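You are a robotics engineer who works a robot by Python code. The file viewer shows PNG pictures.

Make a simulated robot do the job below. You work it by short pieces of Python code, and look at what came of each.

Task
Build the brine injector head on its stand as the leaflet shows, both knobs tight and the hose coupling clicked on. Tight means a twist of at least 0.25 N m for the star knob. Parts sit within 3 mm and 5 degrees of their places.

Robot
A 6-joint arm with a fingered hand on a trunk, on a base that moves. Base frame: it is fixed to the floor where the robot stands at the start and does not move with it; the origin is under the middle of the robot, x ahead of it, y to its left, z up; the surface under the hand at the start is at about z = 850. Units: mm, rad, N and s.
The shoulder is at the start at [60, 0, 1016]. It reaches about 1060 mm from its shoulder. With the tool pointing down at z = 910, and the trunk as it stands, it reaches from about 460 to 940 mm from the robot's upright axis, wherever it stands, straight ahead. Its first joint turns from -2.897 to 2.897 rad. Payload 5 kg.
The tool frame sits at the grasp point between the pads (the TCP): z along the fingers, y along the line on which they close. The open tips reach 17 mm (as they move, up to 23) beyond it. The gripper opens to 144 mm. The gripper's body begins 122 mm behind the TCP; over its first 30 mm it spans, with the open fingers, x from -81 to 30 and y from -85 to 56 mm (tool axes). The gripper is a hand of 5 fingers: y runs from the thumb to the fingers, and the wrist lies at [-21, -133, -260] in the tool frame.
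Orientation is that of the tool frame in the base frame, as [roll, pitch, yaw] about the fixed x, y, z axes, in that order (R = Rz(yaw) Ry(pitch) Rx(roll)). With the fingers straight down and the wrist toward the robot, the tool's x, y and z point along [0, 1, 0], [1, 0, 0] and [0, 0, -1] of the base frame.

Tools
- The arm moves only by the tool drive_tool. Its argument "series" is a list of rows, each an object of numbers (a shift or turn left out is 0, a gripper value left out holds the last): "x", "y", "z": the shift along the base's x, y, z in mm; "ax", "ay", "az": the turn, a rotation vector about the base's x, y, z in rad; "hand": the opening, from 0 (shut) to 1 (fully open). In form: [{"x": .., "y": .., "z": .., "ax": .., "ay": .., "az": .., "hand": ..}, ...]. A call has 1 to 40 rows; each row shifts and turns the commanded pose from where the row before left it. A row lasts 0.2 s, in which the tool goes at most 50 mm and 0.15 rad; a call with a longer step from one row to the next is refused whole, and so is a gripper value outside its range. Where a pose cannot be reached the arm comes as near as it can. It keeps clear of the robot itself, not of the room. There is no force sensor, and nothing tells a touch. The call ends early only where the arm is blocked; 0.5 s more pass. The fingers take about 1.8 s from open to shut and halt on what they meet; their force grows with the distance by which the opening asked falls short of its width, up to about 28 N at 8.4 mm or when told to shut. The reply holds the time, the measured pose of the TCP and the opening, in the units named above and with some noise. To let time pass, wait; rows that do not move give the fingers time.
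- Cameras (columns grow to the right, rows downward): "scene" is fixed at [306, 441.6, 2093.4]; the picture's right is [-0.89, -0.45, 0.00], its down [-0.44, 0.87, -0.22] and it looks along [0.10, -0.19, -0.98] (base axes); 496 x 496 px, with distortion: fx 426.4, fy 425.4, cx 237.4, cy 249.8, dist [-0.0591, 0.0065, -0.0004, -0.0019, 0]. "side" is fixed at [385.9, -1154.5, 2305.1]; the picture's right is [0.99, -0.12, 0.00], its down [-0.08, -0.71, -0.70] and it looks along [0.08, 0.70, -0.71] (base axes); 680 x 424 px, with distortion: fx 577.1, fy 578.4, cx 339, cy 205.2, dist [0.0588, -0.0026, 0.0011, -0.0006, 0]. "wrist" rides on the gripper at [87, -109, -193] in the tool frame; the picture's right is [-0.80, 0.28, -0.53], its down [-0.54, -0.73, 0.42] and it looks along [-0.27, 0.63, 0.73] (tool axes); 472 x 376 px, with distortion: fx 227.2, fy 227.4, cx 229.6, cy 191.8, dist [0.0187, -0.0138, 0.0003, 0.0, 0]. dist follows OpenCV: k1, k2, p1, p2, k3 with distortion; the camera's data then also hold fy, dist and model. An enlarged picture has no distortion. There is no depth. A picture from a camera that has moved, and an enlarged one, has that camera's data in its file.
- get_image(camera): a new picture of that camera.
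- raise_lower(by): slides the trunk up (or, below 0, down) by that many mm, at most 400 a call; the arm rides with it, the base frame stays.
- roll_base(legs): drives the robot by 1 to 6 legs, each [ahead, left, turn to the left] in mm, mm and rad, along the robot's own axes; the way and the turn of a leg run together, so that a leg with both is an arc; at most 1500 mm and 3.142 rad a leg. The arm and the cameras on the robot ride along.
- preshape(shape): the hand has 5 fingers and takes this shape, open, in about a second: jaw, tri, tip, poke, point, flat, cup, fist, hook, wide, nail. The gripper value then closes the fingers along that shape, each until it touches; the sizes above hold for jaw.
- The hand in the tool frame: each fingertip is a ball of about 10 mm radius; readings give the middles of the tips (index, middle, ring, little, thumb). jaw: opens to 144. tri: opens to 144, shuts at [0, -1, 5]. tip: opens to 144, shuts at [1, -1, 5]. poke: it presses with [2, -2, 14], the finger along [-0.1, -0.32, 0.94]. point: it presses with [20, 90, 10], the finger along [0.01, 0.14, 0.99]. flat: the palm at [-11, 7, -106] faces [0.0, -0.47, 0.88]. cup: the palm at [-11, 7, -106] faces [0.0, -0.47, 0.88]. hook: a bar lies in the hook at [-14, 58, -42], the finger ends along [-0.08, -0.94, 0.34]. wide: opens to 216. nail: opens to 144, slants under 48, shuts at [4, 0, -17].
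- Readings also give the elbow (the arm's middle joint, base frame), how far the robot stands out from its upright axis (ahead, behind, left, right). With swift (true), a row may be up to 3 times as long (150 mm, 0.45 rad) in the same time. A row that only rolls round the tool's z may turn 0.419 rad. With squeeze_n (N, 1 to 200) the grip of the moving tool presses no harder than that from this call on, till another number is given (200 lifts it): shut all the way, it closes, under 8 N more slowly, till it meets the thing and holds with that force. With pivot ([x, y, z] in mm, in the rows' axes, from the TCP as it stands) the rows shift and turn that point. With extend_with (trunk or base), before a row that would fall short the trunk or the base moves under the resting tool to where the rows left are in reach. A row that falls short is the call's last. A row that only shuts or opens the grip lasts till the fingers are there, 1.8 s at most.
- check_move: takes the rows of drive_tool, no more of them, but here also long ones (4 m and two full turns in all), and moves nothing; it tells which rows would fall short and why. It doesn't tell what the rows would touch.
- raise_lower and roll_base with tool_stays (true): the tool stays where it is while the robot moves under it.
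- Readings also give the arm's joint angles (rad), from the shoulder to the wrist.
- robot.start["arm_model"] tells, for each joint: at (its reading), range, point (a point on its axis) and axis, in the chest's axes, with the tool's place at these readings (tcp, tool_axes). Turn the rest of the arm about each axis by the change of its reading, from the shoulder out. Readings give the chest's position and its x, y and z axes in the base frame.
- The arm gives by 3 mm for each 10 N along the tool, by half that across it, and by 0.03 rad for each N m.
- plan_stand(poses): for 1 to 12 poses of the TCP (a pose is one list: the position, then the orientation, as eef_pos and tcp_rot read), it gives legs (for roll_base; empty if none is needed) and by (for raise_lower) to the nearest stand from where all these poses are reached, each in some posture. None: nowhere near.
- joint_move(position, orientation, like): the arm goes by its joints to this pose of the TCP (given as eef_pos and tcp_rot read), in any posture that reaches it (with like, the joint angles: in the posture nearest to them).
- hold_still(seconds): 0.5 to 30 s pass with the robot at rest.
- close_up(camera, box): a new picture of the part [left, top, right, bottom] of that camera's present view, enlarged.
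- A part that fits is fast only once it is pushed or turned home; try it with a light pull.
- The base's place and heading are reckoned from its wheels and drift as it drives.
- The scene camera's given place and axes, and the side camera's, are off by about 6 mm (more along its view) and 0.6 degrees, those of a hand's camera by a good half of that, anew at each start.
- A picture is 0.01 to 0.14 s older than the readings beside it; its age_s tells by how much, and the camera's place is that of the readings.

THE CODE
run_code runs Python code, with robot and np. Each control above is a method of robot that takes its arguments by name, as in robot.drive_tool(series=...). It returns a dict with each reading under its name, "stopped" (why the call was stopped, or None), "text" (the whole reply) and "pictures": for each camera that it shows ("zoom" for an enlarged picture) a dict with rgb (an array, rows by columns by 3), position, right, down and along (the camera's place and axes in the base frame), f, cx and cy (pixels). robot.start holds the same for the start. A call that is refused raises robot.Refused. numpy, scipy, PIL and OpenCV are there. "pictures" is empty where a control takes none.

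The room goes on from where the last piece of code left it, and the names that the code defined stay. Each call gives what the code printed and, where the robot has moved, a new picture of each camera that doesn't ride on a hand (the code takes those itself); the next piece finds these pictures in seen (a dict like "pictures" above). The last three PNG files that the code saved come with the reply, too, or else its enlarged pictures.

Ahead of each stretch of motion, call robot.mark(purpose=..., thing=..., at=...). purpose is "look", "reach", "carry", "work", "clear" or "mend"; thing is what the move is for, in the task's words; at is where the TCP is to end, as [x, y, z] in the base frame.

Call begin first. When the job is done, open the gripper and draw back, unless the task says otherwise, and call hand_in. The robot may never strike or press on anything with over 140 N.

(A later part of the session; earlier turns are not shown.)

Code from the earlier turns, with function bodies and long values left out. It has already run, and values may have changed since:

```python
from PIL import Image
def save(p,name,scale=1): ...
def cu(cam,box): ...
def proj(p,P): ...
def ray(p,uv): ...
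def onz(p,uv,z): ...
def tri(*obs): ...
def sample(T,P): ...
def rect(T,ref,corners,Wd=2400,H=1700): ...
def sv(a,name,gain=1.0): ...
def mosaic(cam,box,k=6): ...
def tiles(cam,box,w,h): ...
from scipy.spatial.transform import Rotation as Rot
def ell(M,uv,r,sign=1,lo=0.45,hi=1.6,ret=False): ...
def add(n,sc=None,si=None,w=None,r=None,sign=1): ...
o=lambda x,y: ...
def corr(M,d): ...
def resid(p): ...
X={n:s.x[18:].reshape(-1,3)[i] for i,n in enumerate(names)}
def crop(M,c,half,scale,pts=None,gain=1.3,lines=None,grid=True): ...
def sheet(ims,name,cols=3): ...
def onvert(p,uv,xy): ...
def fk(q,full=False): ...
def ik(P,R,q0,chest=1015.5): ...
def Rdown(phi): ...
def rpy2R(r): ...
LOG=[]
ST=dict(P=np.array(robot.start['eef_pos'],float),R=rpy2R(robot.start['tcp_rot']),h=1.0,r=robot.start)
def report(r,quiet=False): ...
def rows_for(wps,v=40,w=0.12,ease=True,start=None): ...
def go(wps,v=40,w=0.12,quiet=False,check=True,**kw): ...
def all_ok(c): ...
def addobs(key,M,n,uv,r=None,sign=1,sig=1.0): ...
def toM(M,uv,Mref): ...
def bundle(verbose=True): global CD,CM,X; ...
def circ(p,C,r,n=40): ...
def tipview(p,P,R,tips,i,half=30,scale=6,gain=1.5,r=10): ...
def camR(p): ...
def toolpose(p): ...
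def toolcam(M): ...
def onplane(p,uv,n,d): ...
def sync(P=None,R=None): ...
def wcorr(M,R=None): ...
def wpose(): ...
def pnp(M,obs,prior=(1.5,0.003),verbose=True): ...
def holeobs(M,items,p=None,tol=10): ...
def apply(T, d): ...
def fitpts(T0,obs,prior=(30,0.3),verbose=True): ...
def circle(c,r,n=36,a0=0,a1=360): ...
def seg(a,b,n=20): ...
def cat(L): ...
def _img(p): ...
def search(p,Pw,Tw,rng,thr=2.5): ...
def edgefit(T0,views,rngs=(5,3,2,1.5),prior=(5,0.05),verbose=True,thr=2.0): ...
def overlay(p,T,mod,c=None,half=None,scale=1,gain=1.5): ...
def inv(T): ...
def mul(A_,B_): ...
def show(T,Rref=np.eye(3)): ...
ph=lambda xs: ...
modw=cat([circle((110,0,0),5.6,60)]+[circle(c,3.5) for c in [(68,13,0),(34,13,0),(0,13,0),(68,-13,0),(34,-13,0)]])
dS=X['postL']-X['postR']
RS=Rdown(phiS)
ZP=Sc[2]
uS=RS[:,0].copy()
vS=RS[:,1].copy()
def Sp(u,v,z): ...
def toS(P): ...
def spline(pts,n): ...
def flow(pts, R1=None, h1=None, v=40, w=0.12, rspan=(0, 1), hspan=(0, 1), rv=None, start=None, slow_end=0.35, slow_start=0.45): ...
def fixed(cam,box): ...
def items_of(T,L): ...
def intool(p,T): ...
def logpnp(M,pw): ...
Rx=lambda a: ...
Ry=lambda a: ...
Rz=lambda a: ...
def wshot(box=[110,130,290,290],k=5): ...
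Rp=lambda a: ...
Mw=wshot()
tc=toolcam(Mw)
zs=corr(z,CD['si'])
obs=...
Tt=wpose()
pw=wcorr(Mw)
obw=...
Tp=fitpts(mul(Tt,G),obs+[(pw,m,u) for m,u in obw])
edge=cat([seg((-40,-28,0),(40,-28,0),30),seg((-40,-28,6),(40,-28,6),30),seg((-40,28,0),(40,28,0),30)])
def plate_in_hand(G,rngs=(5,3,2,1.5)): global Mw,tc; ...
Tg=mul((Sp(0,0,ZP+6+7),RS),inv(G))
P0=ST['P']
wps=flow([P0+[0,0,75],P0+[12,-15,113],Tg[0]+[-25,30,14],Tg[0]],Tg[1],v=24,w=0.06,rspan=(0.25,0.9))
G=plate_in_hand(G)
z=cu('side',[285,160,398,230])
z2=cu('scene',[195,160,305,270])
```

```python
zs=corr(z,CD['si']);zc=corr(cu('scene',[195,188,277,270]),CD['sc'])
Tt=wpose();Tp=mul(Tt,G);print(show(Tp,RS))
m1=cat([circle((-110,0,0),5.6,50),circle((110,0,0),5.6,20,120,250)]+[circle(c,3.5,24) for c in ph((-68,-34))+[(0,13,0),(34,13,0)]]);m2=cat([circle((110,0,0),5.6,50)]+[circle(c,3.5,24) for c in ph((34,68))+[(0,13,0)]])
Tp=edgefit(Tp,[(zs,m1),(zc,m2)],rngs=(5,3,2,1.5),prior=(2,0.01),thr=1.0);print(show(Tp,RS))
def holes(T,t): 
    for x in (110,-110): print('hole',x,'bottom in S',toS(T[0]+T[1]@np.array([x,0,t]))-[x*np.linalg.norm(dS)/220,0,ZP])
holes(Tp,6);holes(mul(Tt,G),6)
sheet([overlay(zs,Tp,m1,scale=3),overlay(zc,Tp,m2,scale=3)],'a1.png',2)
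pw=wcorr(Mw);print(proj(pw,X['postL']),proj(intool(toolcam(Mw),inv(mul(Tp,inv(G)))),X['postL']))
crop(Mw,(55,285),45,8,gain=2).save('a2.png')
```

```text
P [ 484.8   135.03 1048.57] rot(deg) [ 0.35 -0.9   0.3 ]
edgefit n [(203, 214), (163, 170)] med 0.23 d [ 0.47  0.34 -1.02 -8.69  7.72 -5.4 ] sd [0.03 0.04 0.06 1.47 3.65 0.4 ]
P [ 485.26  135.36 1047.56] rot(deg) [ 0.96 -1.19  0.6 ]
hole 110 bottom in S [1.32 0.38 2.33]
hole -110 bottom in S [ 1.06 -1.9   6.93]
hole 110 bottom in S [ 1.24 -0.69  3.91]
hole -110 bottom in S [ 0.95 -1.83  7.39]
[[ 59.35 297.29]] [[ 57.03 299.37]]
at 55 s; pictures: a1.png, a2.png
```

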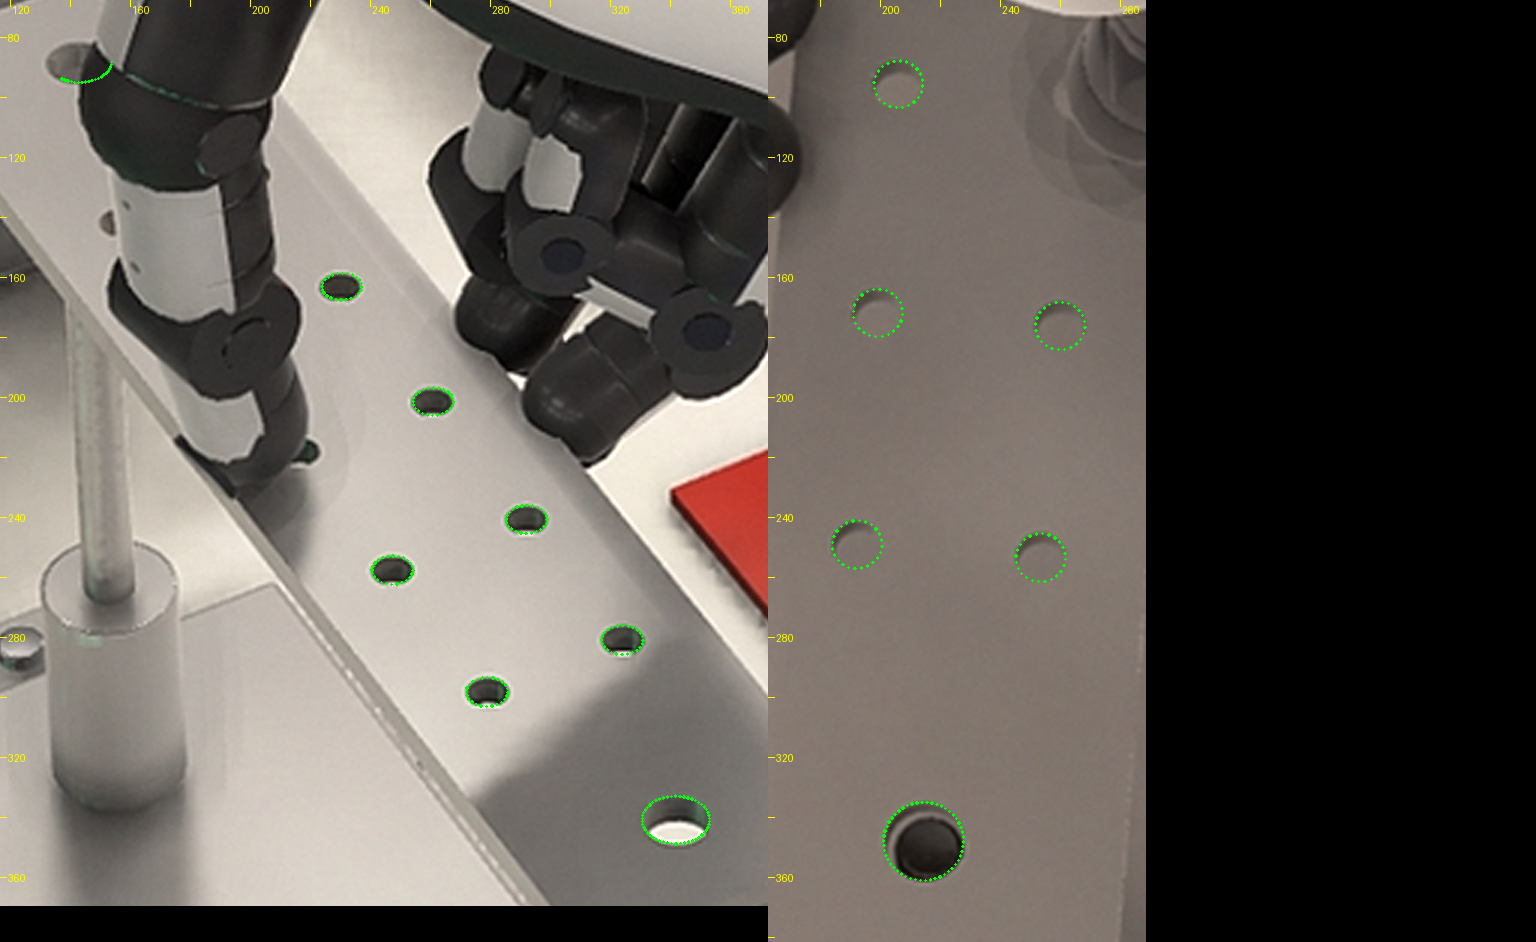

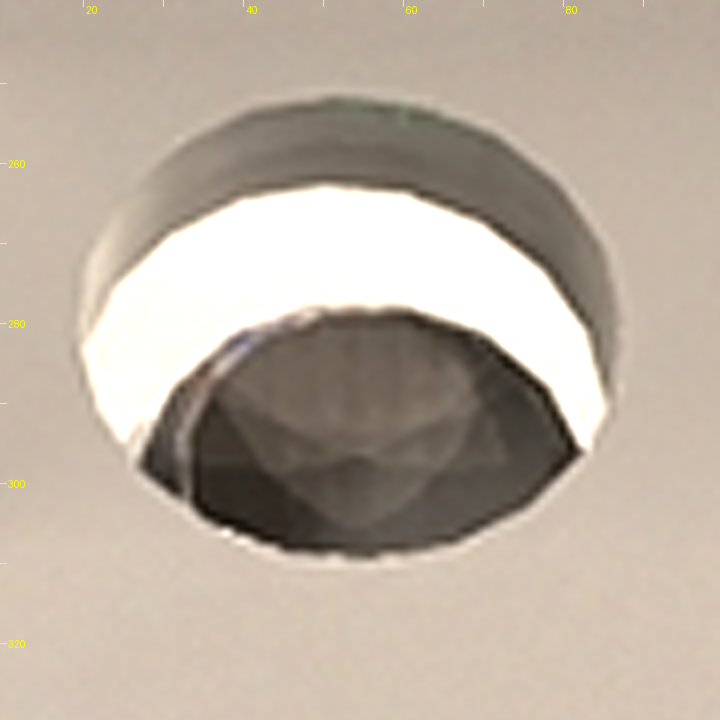

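```python
def corr_move(Tcur,Tdes,gain=1.0):
    # commanded tool pose that moves the held part from Tcur to Tdes
    Rd=Rot.from_rotvec(gain*Rot.from_matrix(Tdes[1]@Tcur[1].T).as_rotvec()).as_matrix()
    return Tcur[0]+gain*(Tdes[0]-Tcur[0])+Rd@(ST['P']-Tcur[0]),Rd@ST['R']
def measure_plate(Tp):
    global zs,zc
    zs=corr(cu('side',[285,165,398,235]),CD['si']);zc=corr(cu('scene',[195,188,277,270]),CD['sc'])
    Tp=edgefit(Tp,[(zs,m1),(zc,m2)],rngs=(5,3,2,1.5),prior=(2,0.01),thr=1.0);print(show(Tp,RS));holes(Tp,6)
    sheet([overlay(zs,Tp,m1,scale=2.5),overlay(zc,Tp,m2,scale=2.5)],'a1.png',2);return Tp
Td=(Sp(0,0,ZP+6+1.0),RS)
P,R=corr_move(Tp,Td)
r=go([dict(P=P,R=R,n=2)],check=False)
Tp=measure_plate(Td)
```

```text
t 56.0 stopped None P [ 493.6  134.  1053.3] err [-0.77 -2.03  0.09] rot err mrad [2.55 3.67 2.75] w 35.5
  tips [[12.1, 31.0, 6.1], [-12.3, 30.6, 5.1], [-34.8, -6.2, -92.6], [-51.3, -8.1, -100.4], [1.6, -28.2, 4.0]] q [-0.183, -0.223, 0.0, 1.984, -0.12, 1.079, -0.553] chest [-0.6, 1.0, 1014.8]
edgefit n [(212, 214), (105, 170)] med 0.13 d [ 0.01 -1.02 -0.13  0.23  2.57 -3.68] sd [0.03 0.04 0.05 1.35 3.25 0.42]
P [ 486.4   133.39 1043.79] rot(deg) [0.13 0.07 0.21]
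hole 110 bottom in S [-0.78  0.01  1.  ]
hole -110 bottom in S [-1.1  -0.8   0.73]
at 56 s; pictures: scene, side, a1.png
```

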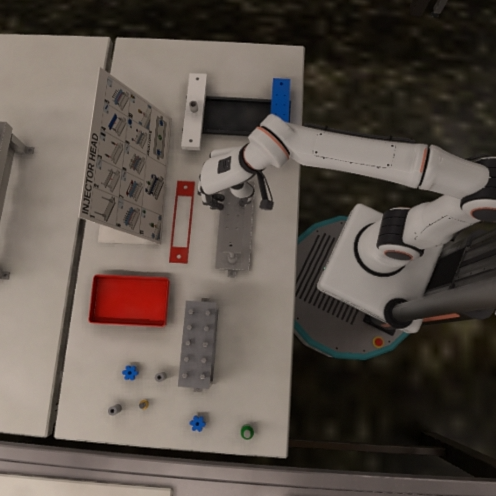

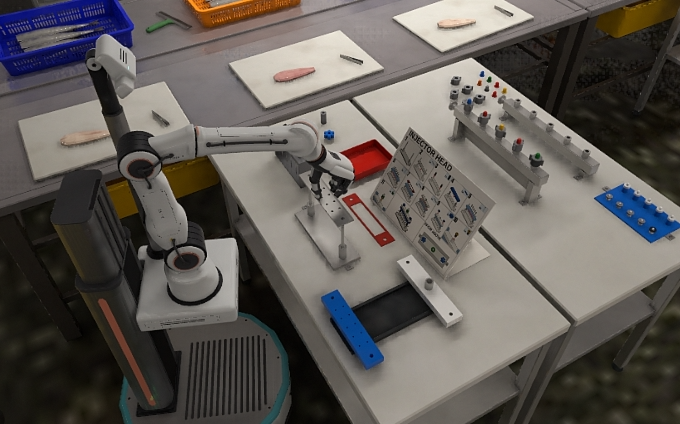

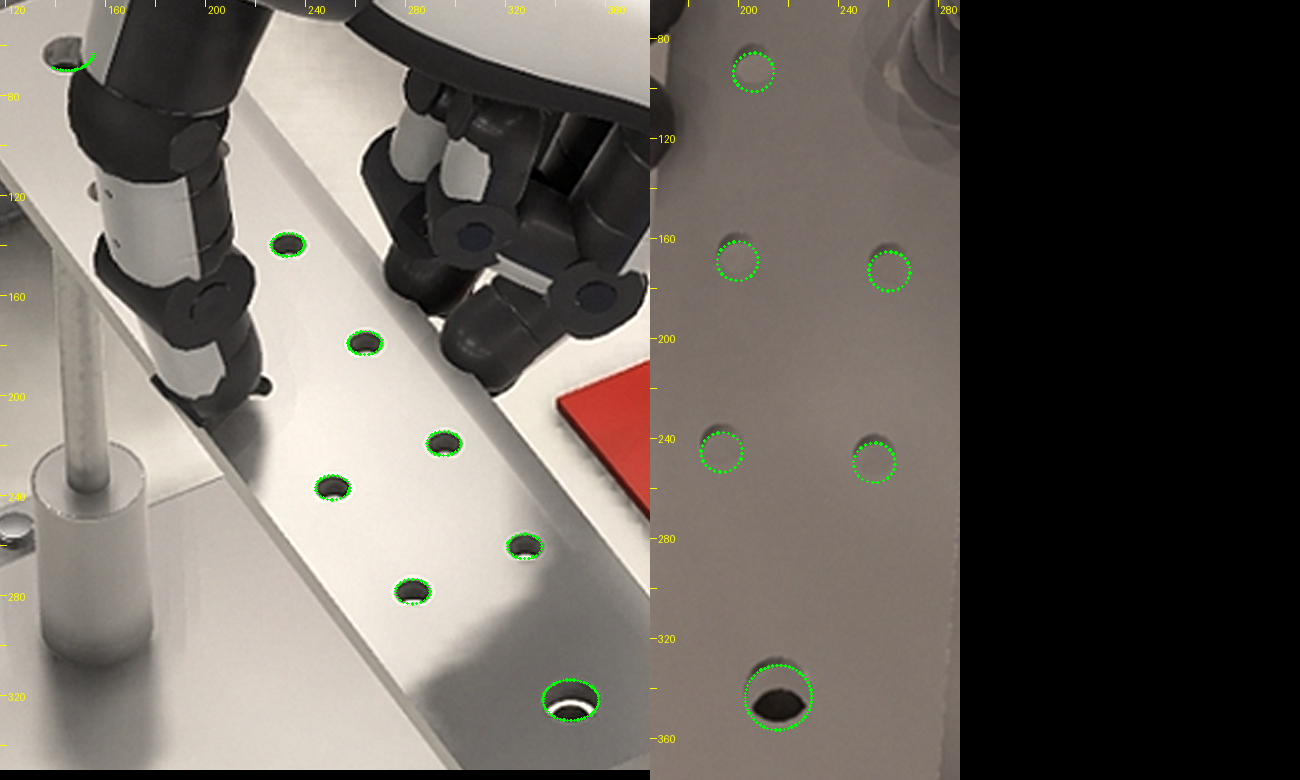

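```python
Tp=edgefit((Tp[0]-1.3*uS+[0,0,1.3],Tp[1]),[(zs,m1),(zc,m2)],rngs=(2,1.5,1.5),prior=(2,0.01),thr=1.0);print(show(Tp,RS));holes(Tp,6)
sheet([overlay(zs,Tp,m1,scale=2.5),overlay(zc,Tp,m2,scale=2.5)],'a1.png',2)
G=plate_in_hand(G);holes(mul(wpose(),G),6)
a_,b_=LOG[-2],LOG[-1]
qa=np.array(a_['q']);Pa,Ra=fk(qa);Pa=Pa+[0,1,1015.5]
qc,_=ik(Pa+b_['cP']-a_['cP'],b_['cR']@a_['cR'].T@Ra,qa);print('cmd dq',1e3*(qc-qa),'meas',1e3*(np.array(b_['q'])-qa))
for L in LOG: 
    P_,R_=fk(np.array(L['q']));print(L['t'],L['P']-P_-L['chest'],1e3*Rot.from_matrix(L['R']@R_.T).as_rotvec())
```

```text
edgefit n [(213, 214), (160, 170)] med 0.22 d [-0.28 -0.   -0.02 -0.83 -3.01 -4.82] sd [0.03 0.03 0.05 1.48 3.56 0.38]
P [ 486.62  132.18 1045.07] rot(deg) [-0.01 -0.04  0.49]
hole 110 bottom in S [-1.99  0.3   2.07]
hole -110 bottom in S [-2.3  -1.57  2.22]
edgefit n [(231, 240)] med 0.3 d [ 0.33  0.19  0.06  1.89 -3.15 10.71] sd [0.03 0.07 0.13 4.51 1.95 1.08]
P [ 0.6  -5.58  8.64] rot(deg) [-10.18  -2.56  -0.02]
[array([11.5 , 36.5 ,  3.46]), array([-12.92,  36.18,   3.49]), array([  0.71, -21.44,  -8.6 ])]
hole 110 bottom in S [-1.7   0.29  2.18]
hole -110 bottom in S [-2.02 -0.76  1.56]
cmd dq [ 23.42  -4.8    0.    17.95  55.01 -24.2  -43.34] meas [ 32.  -8.   0.  21.  63. -24. -52.]
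0.9 [0.05 2.78 0.31] [-0.32 -0.62  0.97]
3.8 [0.84 0.63 0.05] [-0.98  1.35 -0.99]
5.3 [ 0.57  0.85 -1.74] [-3.36  1.21 -1.35]
6.2 [ 0.79  0.52 -1.59] [-0.79 -0.02  0.51]
7.1 [ 0.56  2.02 -1.61] [-0.68 -0.14  2.14]
8.1 [-1.33 -0.19 -1.99] [-3.59 -0.91  2.83]
12.7 [-0.51  2.12 -0.31] [ 0.66  0.22 -2.01]
15.9 [-0.58  2.36 -0.17] [-1.55 -1.   -1.22]
19.2 [-0.43  1.62 -1.23] [-5.35  0.61  0.98]
20.7 [ 0.59  0.9  -0.15] [-0.57 -0.58  1.83]
22.0 [-1.28  1.16 -1.51] [-5.16  1.22  0.84]
23.1 [-1.8   1.66 -1.01] [ 0.03 -0.25  0.78]
26.0 [-1.7   1.66 -1.31] [ 0.03 -0.25  0.78]
27.4 [-0.45  0.57  0.02] [-1.75  0.13  0.7 ]
28.3 [-0.66  0.73 -0.19] [-3.32  0.84  0.19]
29.4 [-0.04  0.91 -0.87] [ 0.99  0.06 -3.84]
30.3 [ 0.61  2.06 -2.11] [-4.28 -0.49  1.93]
31.1 [-0.25  0.73 -1.71] [-2.17  0.05 -1.22]
32.4 [-0.23  1.64 -0.3 ] [-0.74  1.95  0.22]
34.2 [-1.18  1.17  0.4 ] [-4.5  -0.01 -0.56]
35.1 [-1.17  0.98 -0.14] [-4.38  0.56 -1.38]
37.2 [-0.22  2.56 -0.05] [-1.19 -0.73  0.51]
38.3 [-0.49  2.   -0.48] [-2.62 -0.67  0.04]
40.4 [-0.88  0.95  0.4 ] [-0.15 -1.46 -2.32]
41.6 [ 0.83  0.82 -0.85] [-3.49  1.33 -1.19]
42.7 [0.73 1.2  0.2 ] [-1.14 -0.49  0.54]
43.6 [-0.26  2.02 -1.19] [-1.73 -0.66  1.9 ]
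45.1 [-0.19  0.58  0.24] [-1.34  0.71 -0.84]
46.1 [-0.36  1.82 -0.16] [-0.79  1.21 -1.22]
49.1 [-0.13  1.33 -0.28] [-0.45 -0.02 -1.92]
50.9 [ 0.96  2.1  -1.13] [-0.91  0.82 -1.1 ]
55.2 [ 1.54  1.12 -0.18] [-1.72  1.76 -1.57]
56.0 [0.87 0.96 0.81] [-1.9  -0.14  2.67]
at 56 s; pictures: a1.png
```

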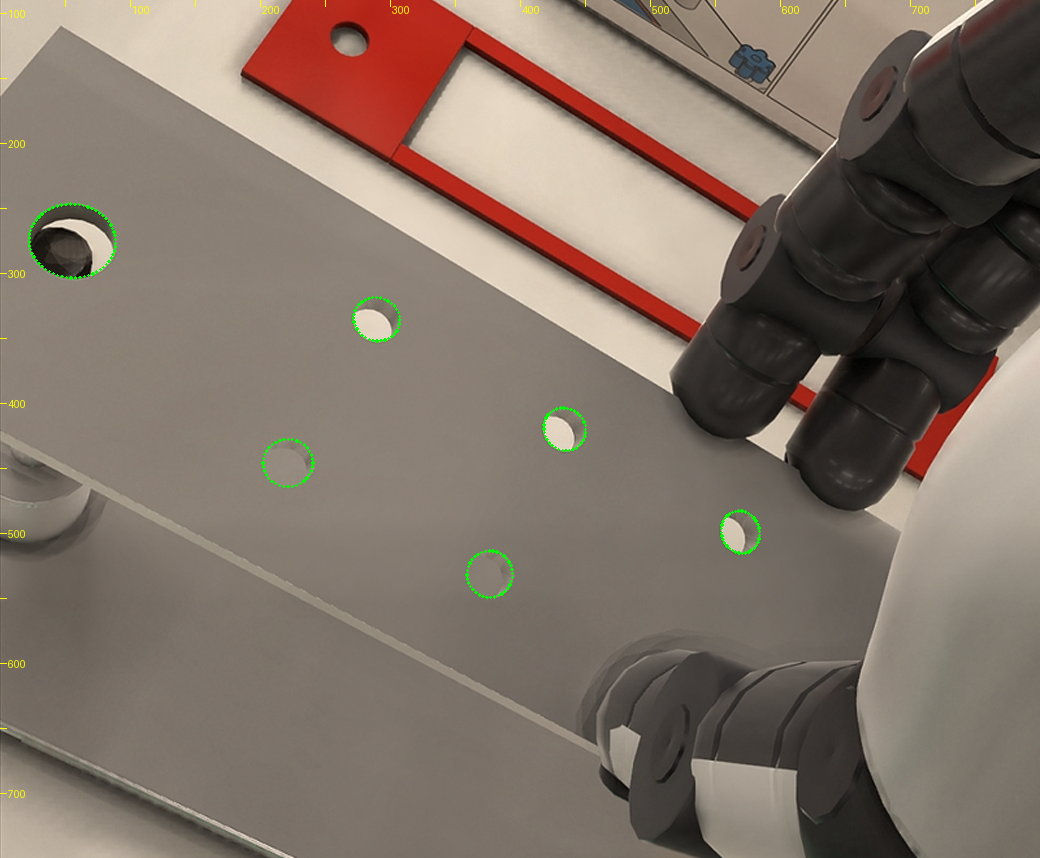

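```python
def dq_report():
    a_,b_=LOG[-2],LOG[-1]
    qa=np.array(a_['q']);Pa,Ra=fk(qa);Pa=Pa+[0,1,1015.5]
    qc,_=ik(Pa+b_['cP']-a_['cP'],b_['cR']@a_['cR'].T@Ra,qa);print('cmd dq',1e3*(qc-qa),'meas',1e3*(np.array(b_['q'])-qa))
def measure_plate(Tp):
    global zs,zc,G
    G=plate_in_hand(G);Tw=mul(wpose(),G);holes(Tw,6)
    zs=corr(cu('side',[285,165,398,235]),CD['si']);zc=corr(cu('scene',[195,188,277,270]),CD['sc'])
    Tp=edgefit(Tw,[(zs,m1),(zc,m2)],rngs=(2.5,2,1.5),prior=(1,0.01),thr=1.0);print(show(Tp,RS));holes(Tp,6)
    sheet([overlay(zs,Tp,m1,scale=2.5),overlay(zc,Tp,m2,scale=2.5),crop(Mw,(55,285),45,8,gain=2)],'a1.png',3);return Tp
Tcur=(Sp(-2.0,-0.45,ZP+8.0),RS@Rz(0.38))
P,R=corr_move(Tcur,(Sp(0,0,ZP+7),RS))
r=go([dict(P=P,R=R,n=3)],check=False);dq_report()
Tp=measure_plate(Td)
```

```text
t 57.0 stopped None P [ 495.3  136.3 1051.9] err [ 1.31 -1.8  -0.31] rot err mrad [ 1.23  4.22 -3.84] w 35.4
  tips [[12.1, 31.0, 6.1], [-12.3, 30.6, 5.1], [-34.8, -6.2, -92.6], [-51.3, -8.1, -100.4], [1.6, -28.2, 4.0]] q [-0.192, -0.216, 0.0, 1.981, -0.124, 1.073, -0.543] chest [-0.5, 1.1, 1014.8]
cmd dq [-4.24  1.28  0.    1.28  2.43 -2.56 -2.65] meas [-9.  7.  0. -3. -4. -6. 10.]
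edgefit n [(232, 240)] med 0.3 d [ 0.04  0.07  0.11 -1.46 -0.4   1.82] sd [0.02 0.07 0.13 4.29 1.84 1.  ]
P [ 0.64 -5.5   8.75] rot(deg) [-10.26  -2.6    0.08]
[array([11.53, 36.42,  3.37]), array([-12.89,  36.14,   3.42]), array([  0.62, -21.49,  -8.75])]
hole 110 bottom in S [-0.05  3.61  2.34]
hole -110 bottom in S [-0.37  2.19  2.25]
edgefit n [(205, 214), (150, 170)] med 0.25 d [ -1.21   0.5   -1.25 -11.55  11.55  -5.97] sd [0.03 0.04 0.06 1.65 3.97 0.41]
P [ 487.86  135.8  1043.97] rot(deg) [ 0.08 -0.34  0.71]
hole 110 bottom in S [0.83 3.25 0.39]
hole -110 bottom in S [0.53 0.53 1.7 ]
at 57 s; pictures: scene, side
```

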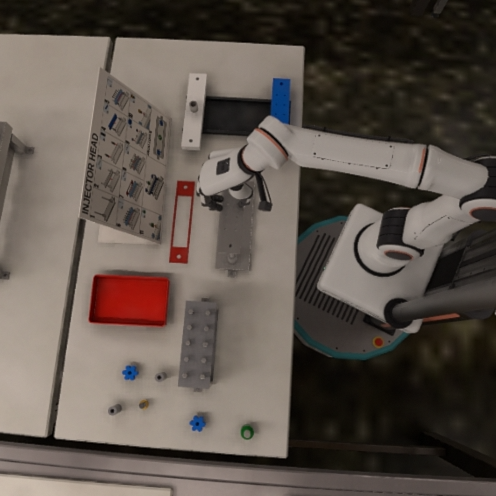

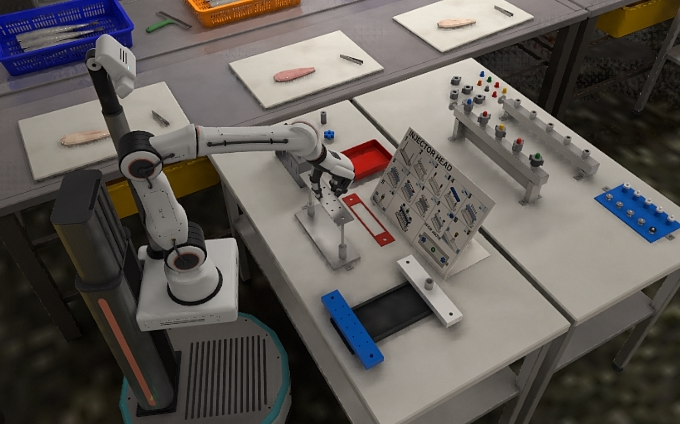

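```python
sheet([overlay(zs,Tp,m1,scale=2.5),overlay(zc,Tp,m2,scale=2.5),crop(Mw,(55,285),60,6,gain=2)],'b1.png',3)
```

```text
at 57 s; pictures: none, as the robot has not moved
```

```python
def sheet(ims,name,cols=3):
    rows=[ims[i:i+cols] for i in range(0,len(ims),cols)]
    Wd=max(sum(i.width for i in r_) for r_ in rows);H=sum(max(i.height for i in r_) for r_ in rows)
    S=Image.new('RGB',(Wd,H));y=0
    for r_ in rows:
        x=0
        for i in r_: S.paste(i,(x,y));x+=i.width
        y+=max(i.height for i in r_)
    k=min(1,1900/max(S.size))
    if k<1: S=S.resize((int(S.width*k),int(S.height*k)),Image.LANCZOS)
    S.save(name)
sheet([overlay(zs,Tp,m1,scale=2.5),overlay(zc,Tp,m2,scale=2.5),crop(Mw,(55,285),60,6,gain=2)],'b1.png',3)
```

```text
at 57 s; pictures: b1.png
```

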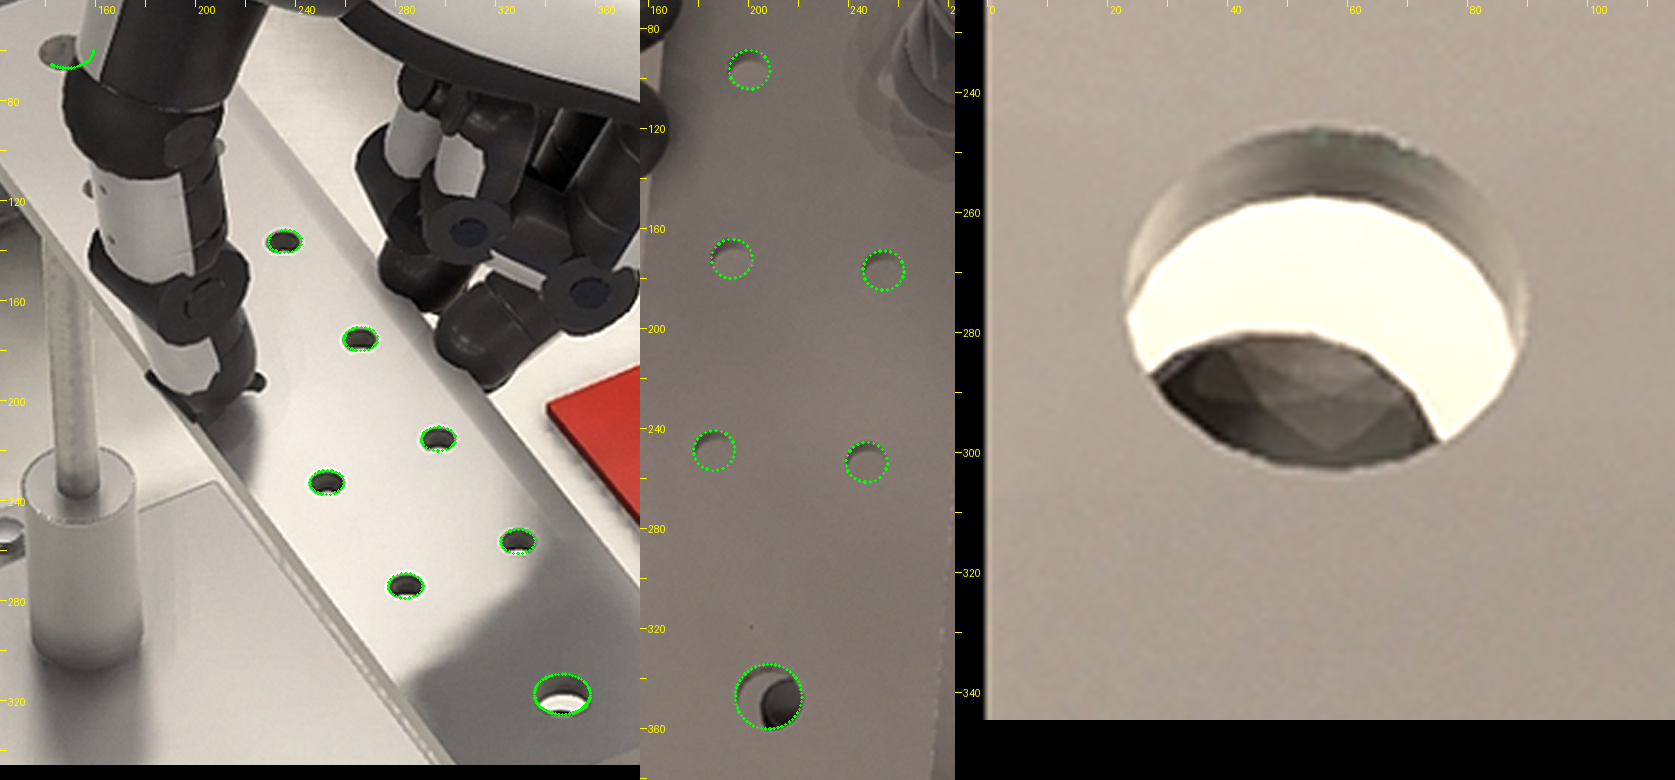

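```python
P,R=corr_move((Sp(0.8,1.6,ZP+7),RS@Rz(0.6)),(Sp(0,0,ZP+7),RS))
r=go([dict(P=P,R=R,n=3)],check=False);dq_report()
Tp=measure_plate(Td)
```

```text
t 58.0 stopped None P [ 493.6  136.  1052.2] err [ 0.81 -0.81 -0.01] rot err mrad [-1.19  2.14  1.64] w 35.4
  tips [[12.1, 31.0, 6.1], [-12.3, 30.6, 5.1], [-34.8, -6.2, -92.6], [-51.3, -8.1, -100.4], [1.6, -28.2, 4.0]] q [-0.188, -0.222, 0.0, 1.983, -0.117, 1.08, -0.569] chest [-0.5, 1.1, 1014.8]
cmd dq [  5.05  -2.49   0.     2.25   7.39   3.38 -19.9 ] meas [  4.  -6.   0.   2.   7.   7. -26.]
edgefit n [(233, 240)] med 0.28 d [ 0.03 -0.03 -0.08  3.42 -1.28  0.91] sd [0.02 0.06 0.13 4.15 1.79 1.01]
P [ 0.67 -5.53  8.67] rot(deg) [-10.06  -2.67   0.12]
[array([11.53, 36.44,  3.32]), array([-12.89,  36.18,   3.4 ]), array([  0.57, -21.5 ,  -8.6 ])]
hole 110 bottom in S [ 0.87 -1.58  2.04]
hole -110 bottom in S [0.55 0.34 2.54]
edgefit n [(211, 214), (158, 170)] med 0.21 d [ 0.18  0.58 -0.09 -8.73  7.22 -3.19] sd [0.03 0.04 0.05 1.55 3.6  0.4 ]
P [ 485.66  135.4  1045.13] rot(deg) [ 0.06 -0.43 -0.32]
hole 110 bottom in S [ 1.3  -0.9   1.38]
hole -110 bottom in S [0.99 0.33 3.03]
at 58 s; pictures: scene, side, a1.png
```

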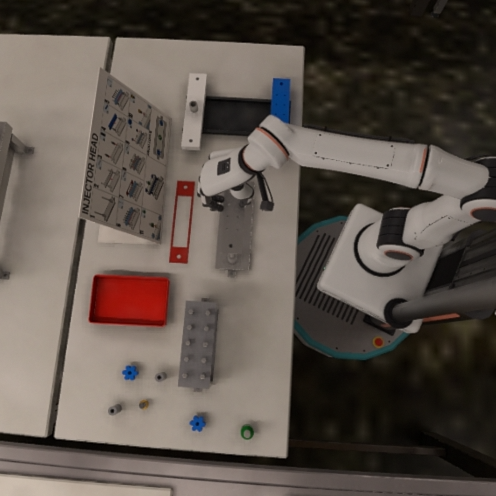

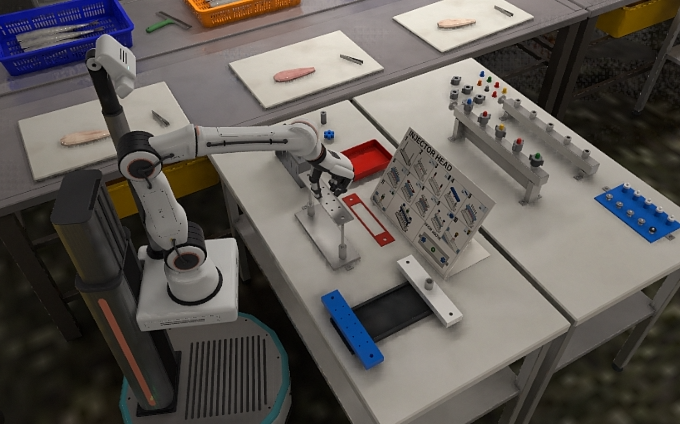

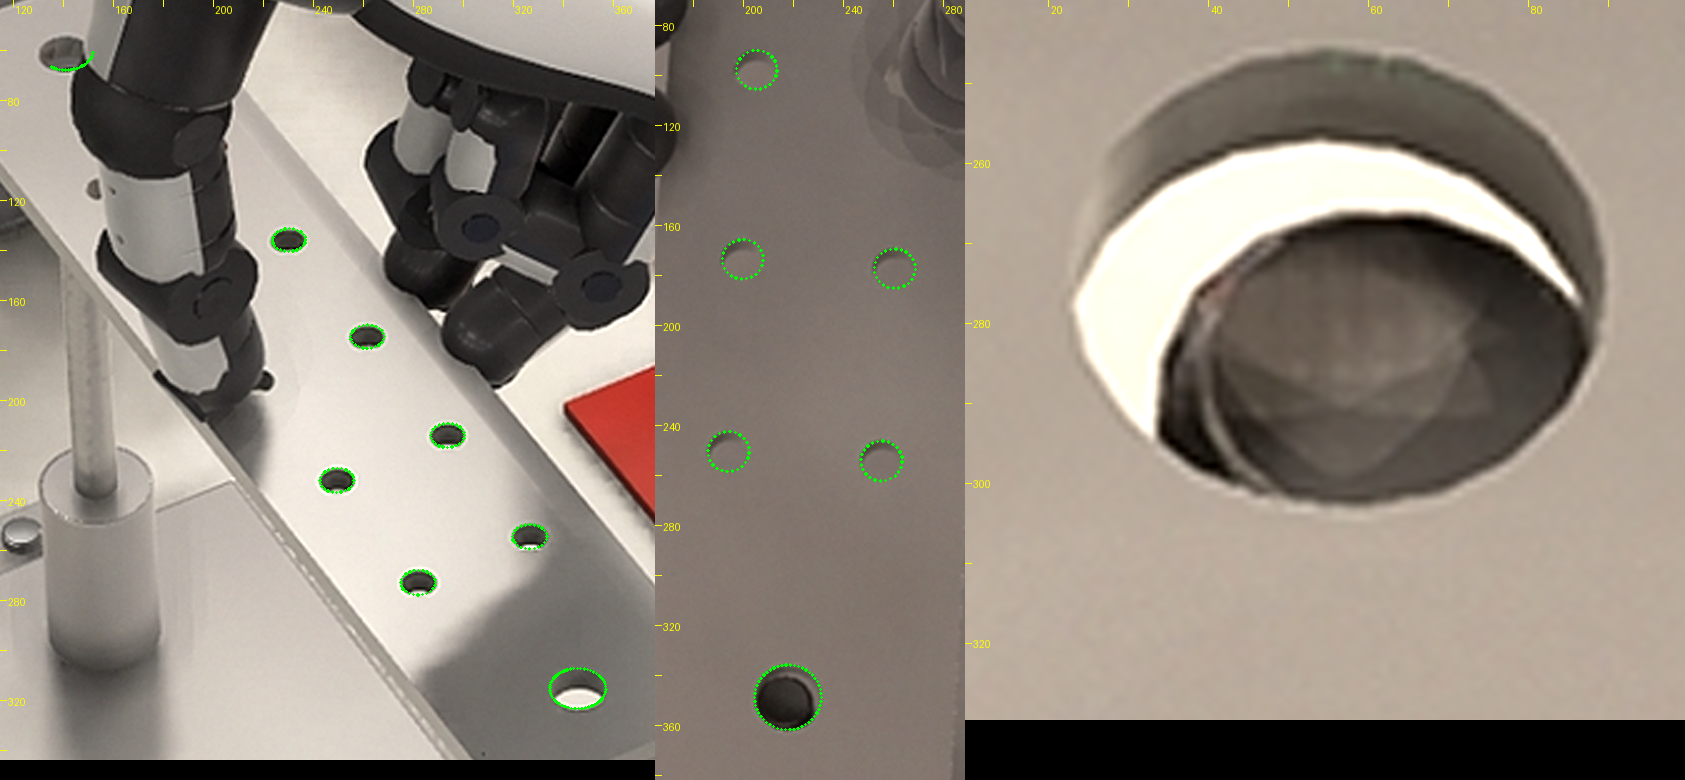

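```python
r=go([dict(P=ST['P']-0.9*uS+0.2*vS+[0,0,-1.5],n=1),dict(P=ST['P']-0.9*uS+0.2*vS+[0,0,-7],n=3)],check=False);dq_report()
Tp=measure_plate(Td)
```

```text
t 59.1 stopped None P [ 494.3  135.6 1045.3] err [ 0.97 -0.46  0.09] rot err mrad [-1.19  2.14  1.64] w 35.4
  tips [[12.1, 31.0, 6.1], [-12.3, 30.6, 5.1], [-34.8, -6.2, -92.6], [-51.3, -8.1, -100.4], [2.4, -27.9, 4.2]] q [-0.185, -0.218, 0.0, 2.0, -0.105, 1.059, -0.571] chest [-0.5, 1.1, 1014.8]
cmd dq [  2.28   3.17   0.    14.2    9.84 -20.13  -0.36] meas [  3.   4.   0.  17.  12. -21.  -2.]
edgefit n [(233, 240)] med 0.28 d [ 0.17  0.02  0.03 -1.41 -0.98  6.33] sd [0.03 0.06 0.13 4.04 1.81 1.01]
P [ 0.84 -5.51  8.7 ] rot(deg) [-10.14  -2.76   0.48]
[array([11.58, 36.35,  3.31]), array([-12.84,  36.24,   3.44]), array([  1.06, -21.25,  -8.43])]
hole 110 bottom in S [ 0.11 -1.67 -5.8 ]
hole -110 bottom in S [-0.21 -1.1  -5.53]
edgefit n [(212, 214), (164, 170)] med 0.21 d [ 0.76  0.12  0.12 -8.64 10.11 -2.42] sd [0.03 0.04 0.05 1.54 3.69 0.4 ]
P [ 485.82  133.93 1037.38] rot(deg) [ 0.14 -0.3  -0.01]
hole 110 bottom in S [-0.09 -0.74 -6.13]
hole -110 bottom in S [-0.41 -0.7  -4.97]
at 59 s; pictures: scene, side, a1.png
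```

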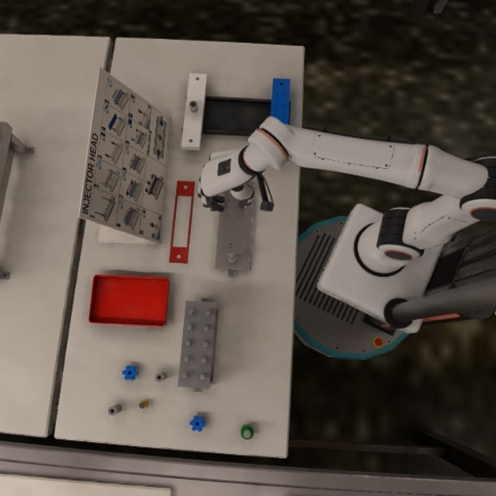

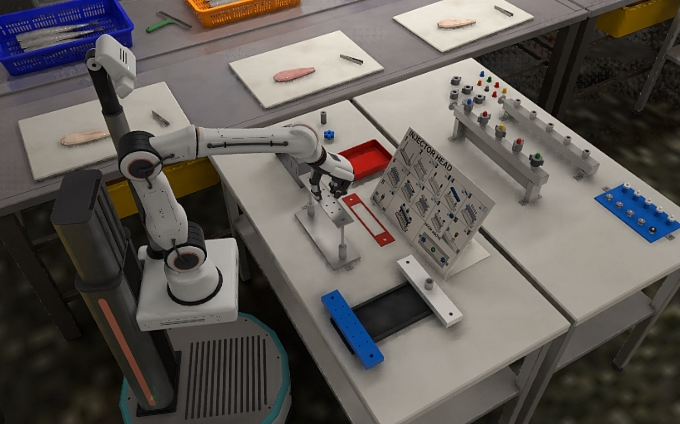

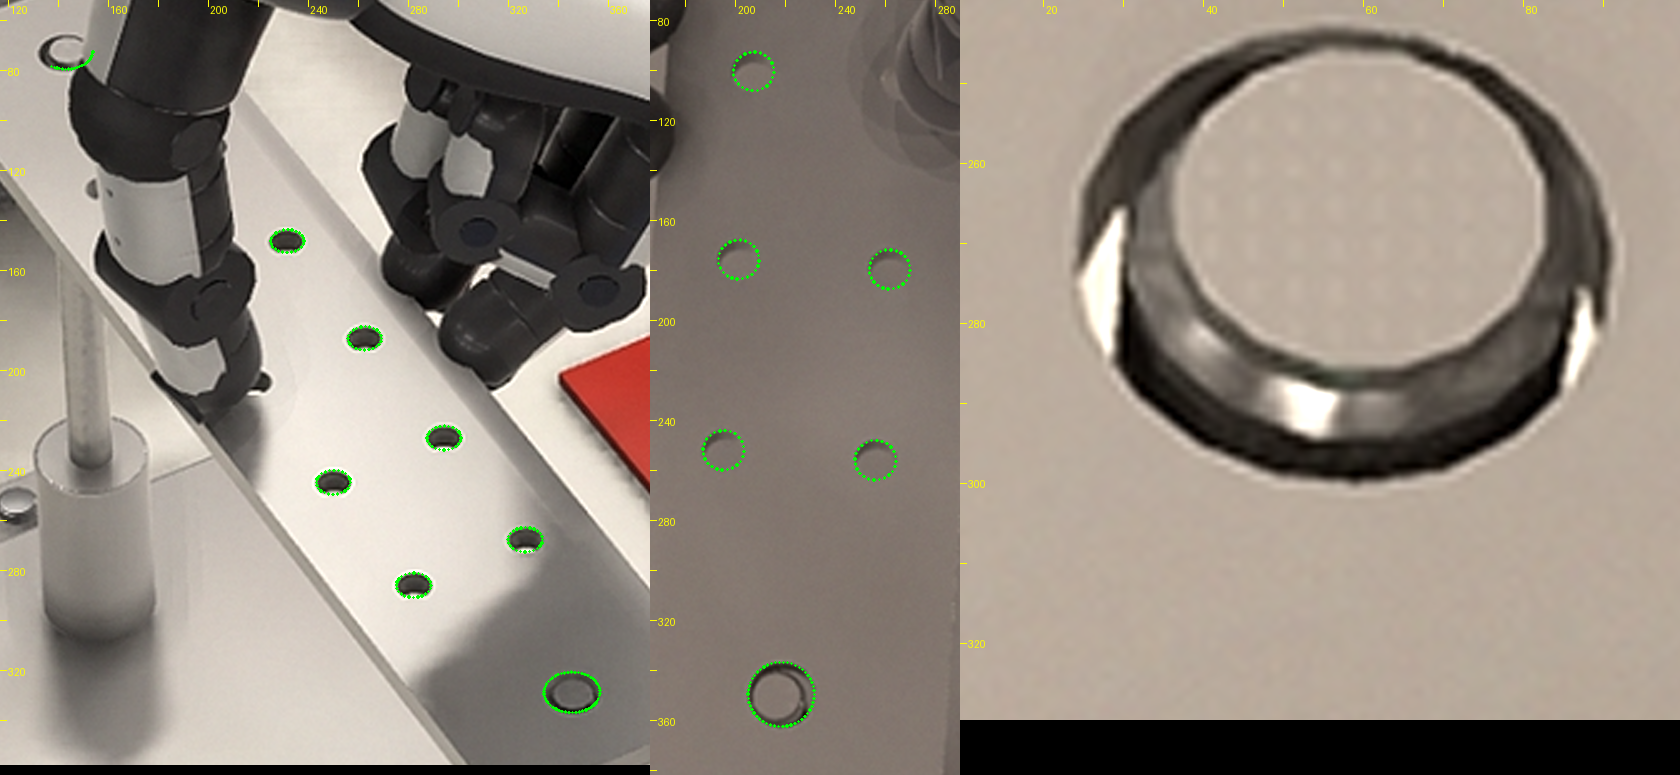

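```python
robot.mark(purpose='carry',thing='grey stripper plate',at=[494.,135.,926.])
P0=ST['P']+0.5*vS
r=go([dict(P=P0+[0,0,-12],n=1),dict(P=P0+[0,0,-110],n=5),dict(P=P0+[0,0,-119],n=2)])
G=plate_in_hand(G);Tw=mul(wpose(),G);print(show(Tw,RS))
z=cu('side',[280,185,393,255]);save(z,'a2.png',2)
```

```text
check: every row is in reach
fingertips at the last pose, as now bent (base frame): [[517.0, 158.0, 915.0], [527.0, 136.0, 915.0], [519.0, 103.0, 1016.0], [525.0, 86.0, 1023.0], [468.0, 126.0, 926.0]]
t 61.1 stopped None P [502.5 139.2 930.6] err [8.71 2.95 4.39] rot err mrad [  6.64 -16.24  -0.24] w 18.5
  tips [[12.2, 20.1, 5.7], [-12.3, 19.7, 4.5], [-34.8, -6.2, -92.6], [-51.3, -8.1, -100.4], [2.8, 5.7, -5.8]] q [-0.19, -0.122, 0.0, 2.199, 0.073, 0.689, -0.557] chest [1.6, 1.4, 1017.1]
edgefit n [(57, 240)] med 0.5 d [-0.42 -0.01 -0.11  6.14  9.2  -4.94] sd [ 0.17  0.2   0.32 19.12  9.26  5.11]
P [ 0.42 -5.52  8.59] rot(deg) [-9.79 -2.21  0.24]
[array([11.85, 25.73,  1.05]), array([-12.68,  25.56,   0.75]), array([  1.91,  13.51, -12.36])]
P [495.92 137.45 922.51] rot(deg) [-1.37  0.16 -0.38]
at 61 s; pictures: scene, side, a1.png, a2.png
```

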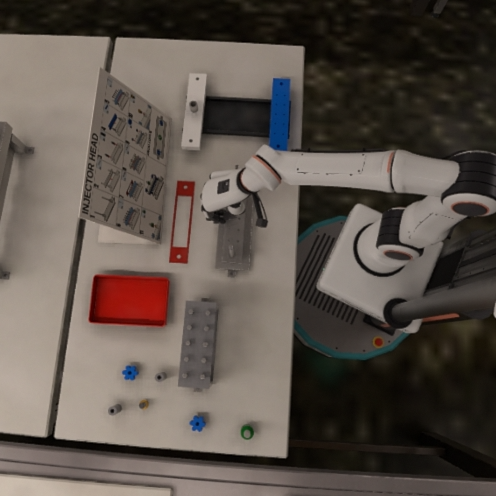

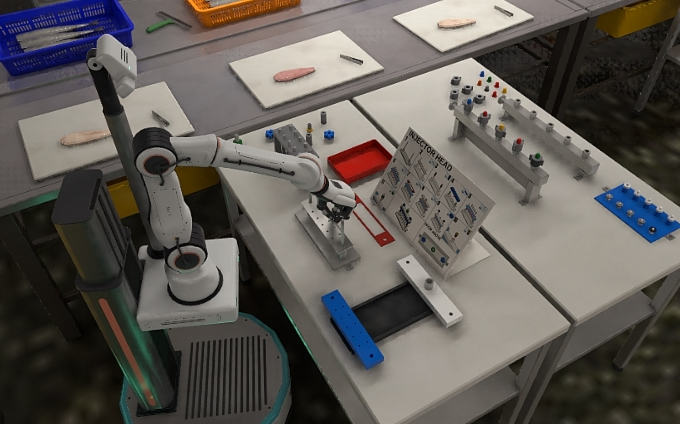

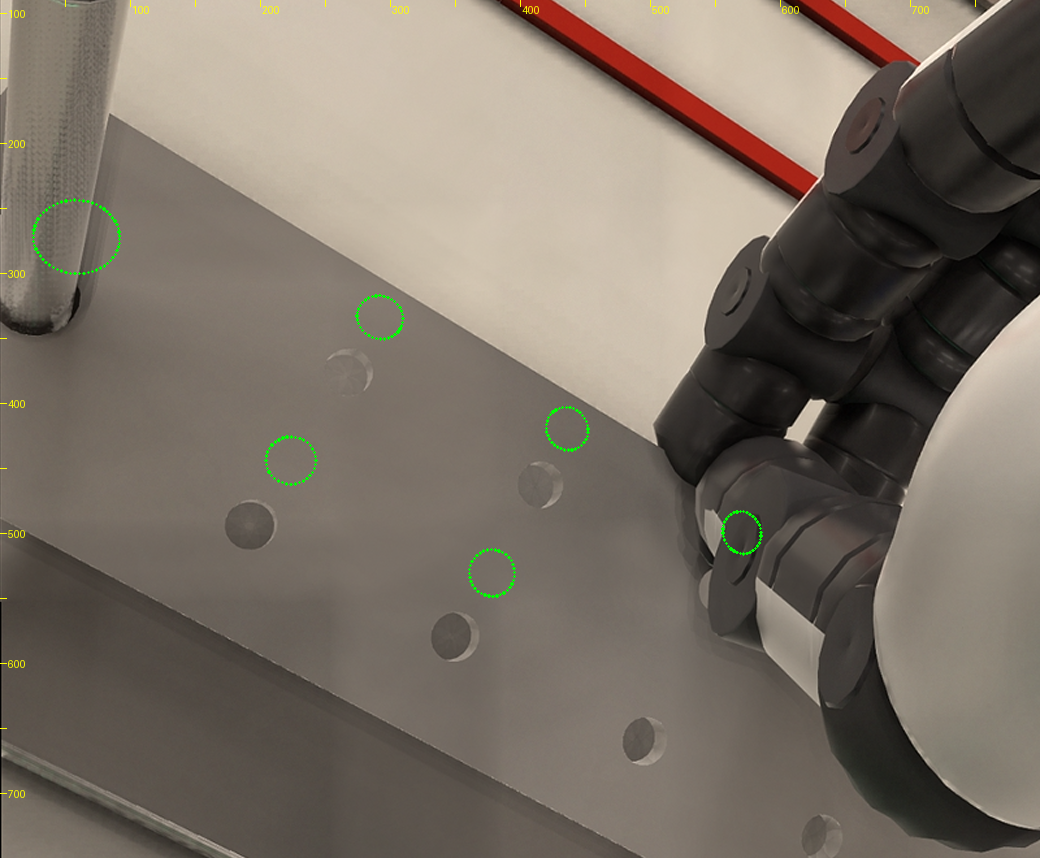

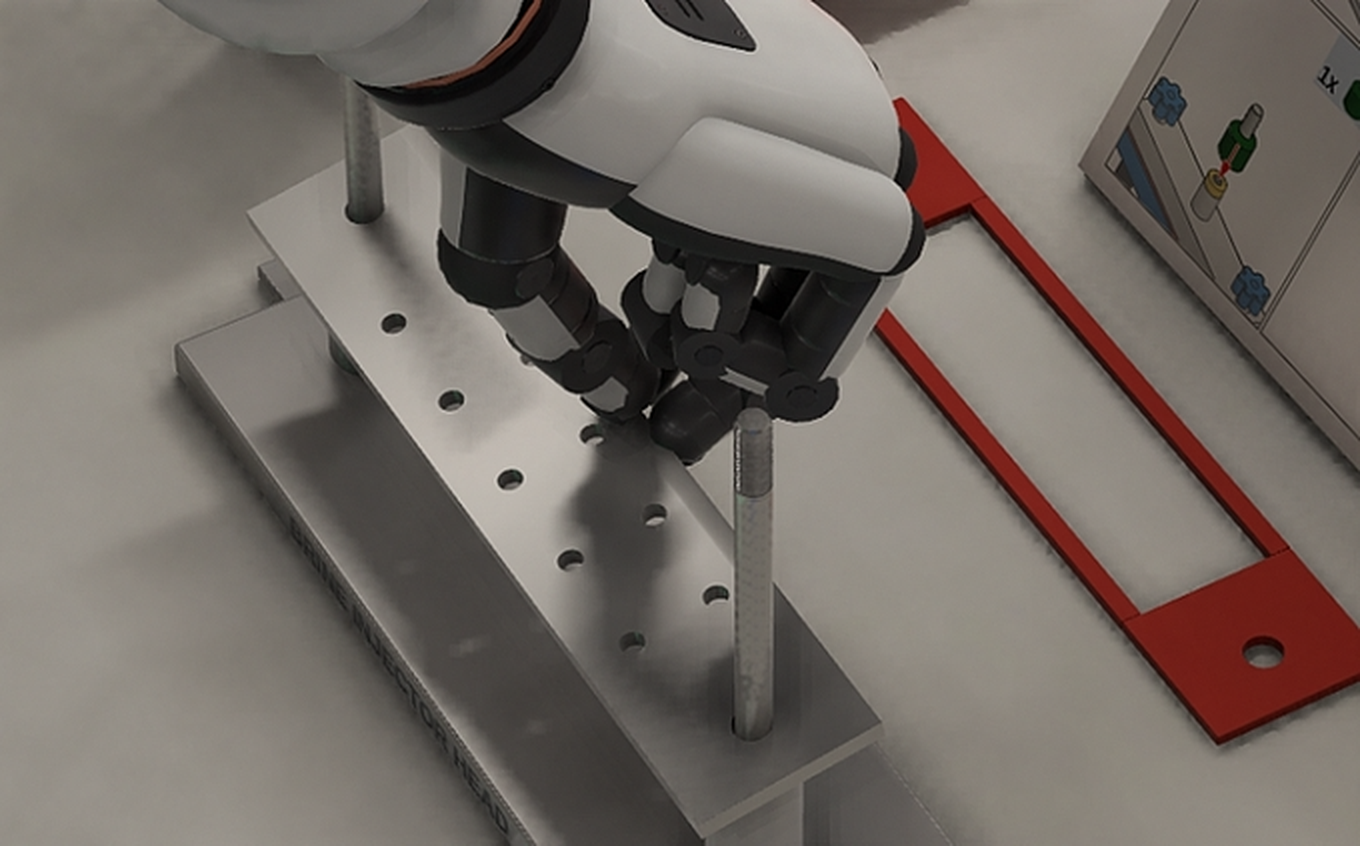

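```python
robot.mark(purpose='clear',thing='grey stripper plate',at=[494.,135.,1070.])
r=go([dict(P=ST['P']+[0,0,4],h=0.3,n=1),dict(h=0.5,n=1)],check=False,squeeze_n=12)
SA=X['SA'].copy();SB=X['SB'].copy()
P0=ST['P']
r=go([dict(P=P0+[0,0,45],n=2)],check=False,quiet=True)
robot.mark(purpose='reach',thing='spacer',at=[float(SA[0]),float(SA[1]),895.])
Rsa=Rdown(95)
wps=flow([P0+[0,0,160],[500,330,1110],[SA[0]+10,SA[1],1090],[SA[0],SA[1],1000],[SA[0],SA[1],935]],Rsa,0.33,v=45,w=0.13,rspan=(0.17,0.8),hspan=(0.2,0.7))
for w_ in wps: print(w_['P'],end='')
r=go(wps)
Mw=wshot([150,150,310,300]);sv(Mw['rgb'],'a1.png',1.6)
zs=corr(cu('side',[280,185,393,255]),CD['si']);zc=corr(cu('scene',[195,170,295,270]),CD['sc'])
mall=cat([circle(c,3.5,24) for c in ph((-68,-34,0,34,68))])
Tplate=edgefit((Sp(0,0,918.7),RS),[(zs,mall),(zc,mall)],rngs=(2.5,2,1.5),prior=(1,0.01),thr=1.0);print(show(Tplate,RS),toS(Tplate[0]))
sheet([overlay(zs,Tplate,mall,c=(260,220),half=(230,200),scale=2),overlay(zc,Tplate,mall,c=(220,260),half=(100,230),scale=2)],'a2.png')
```

```text
t 62.5 stopped None P [494.3 136.7 929.2] err [ 0.51  0.45 -1.01] rot err mrad [-1.05  4.37  0.73] w 73.1
  tips [[12.5, 45.9, 5.2], [-11.6, 46.7, 5.1], [-34.7, -9.7, -78.5], [-52.4, -11.0, -88.0], [0.7, -47.8, 3.8]] q [-0.187, -0.127, 0.0, 2.204, 0.061, 0.714, -0.559] chest [-0.5, 0.7, 1016.2]
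[493.81 137.04 995.08][ 494.11  146.21 1038.16][ 494.88  170.37 1074.69][ 496.12  208.86 1095.55][ 497.37  252.51 1101.85][ 497.47  296.64 1104.28][ 496.51  340.82 1105.03][ 494.71  384.97 1104.44][ 492.22  429.07 1102.77][ 489.18  473.09 1100.22][ 485.75  516.97 1096.2 ][ 481.98  560.36 1088.8 ][ 477.54  601.62 1074.04][ 472.22  622.56 1038.74][469.12 622.56 994.65][467.96 622.56 950.47][467.89 622.56 935.  ]check: every row is in reach
fingertips at the last pose, as now bent (base frame): [[453.0, 666.0, 929.0], [477.0, 669.0, 929.0], [505.0, 615.0, 1013.0], [521.0, 614.0, 1022.0], [473.0, 574.0, 930.0]]
t 67.3 stopped None P [468.8 619.2 935.8] err [ 0.91 -3.36  0.8 ] rot err mrad [-5.19  6.57  0.34] w 46.4
  tips [[11.7, 33.4, 5.2], [-12.5, 33.3, 5.2], [-34.9, -9.9, -77.5], [-52.2, -11.2, -88.0], [-0.1, -34.8, 4.2]] q [-0.834, 0.674, 0.0, 1.162, 0.293, 1.086, -1.382] chest [1.1, 1.9, 1015.0]
edgefit n [(239, 240), (240, 240)] med 0.17 d [-0.87 -0.35  0.39 -1.17  1.02  0.07] sd [0.03 0.03 0.04 1.33 2.69 0.52]
P [485.51 134.06 919.09] rot(deg) [ 0.08 -0.04 -0.  ] [  0.02  -0.94 919.09]
at 67 s; pictures: scene, side, a1.png, a2.png
```

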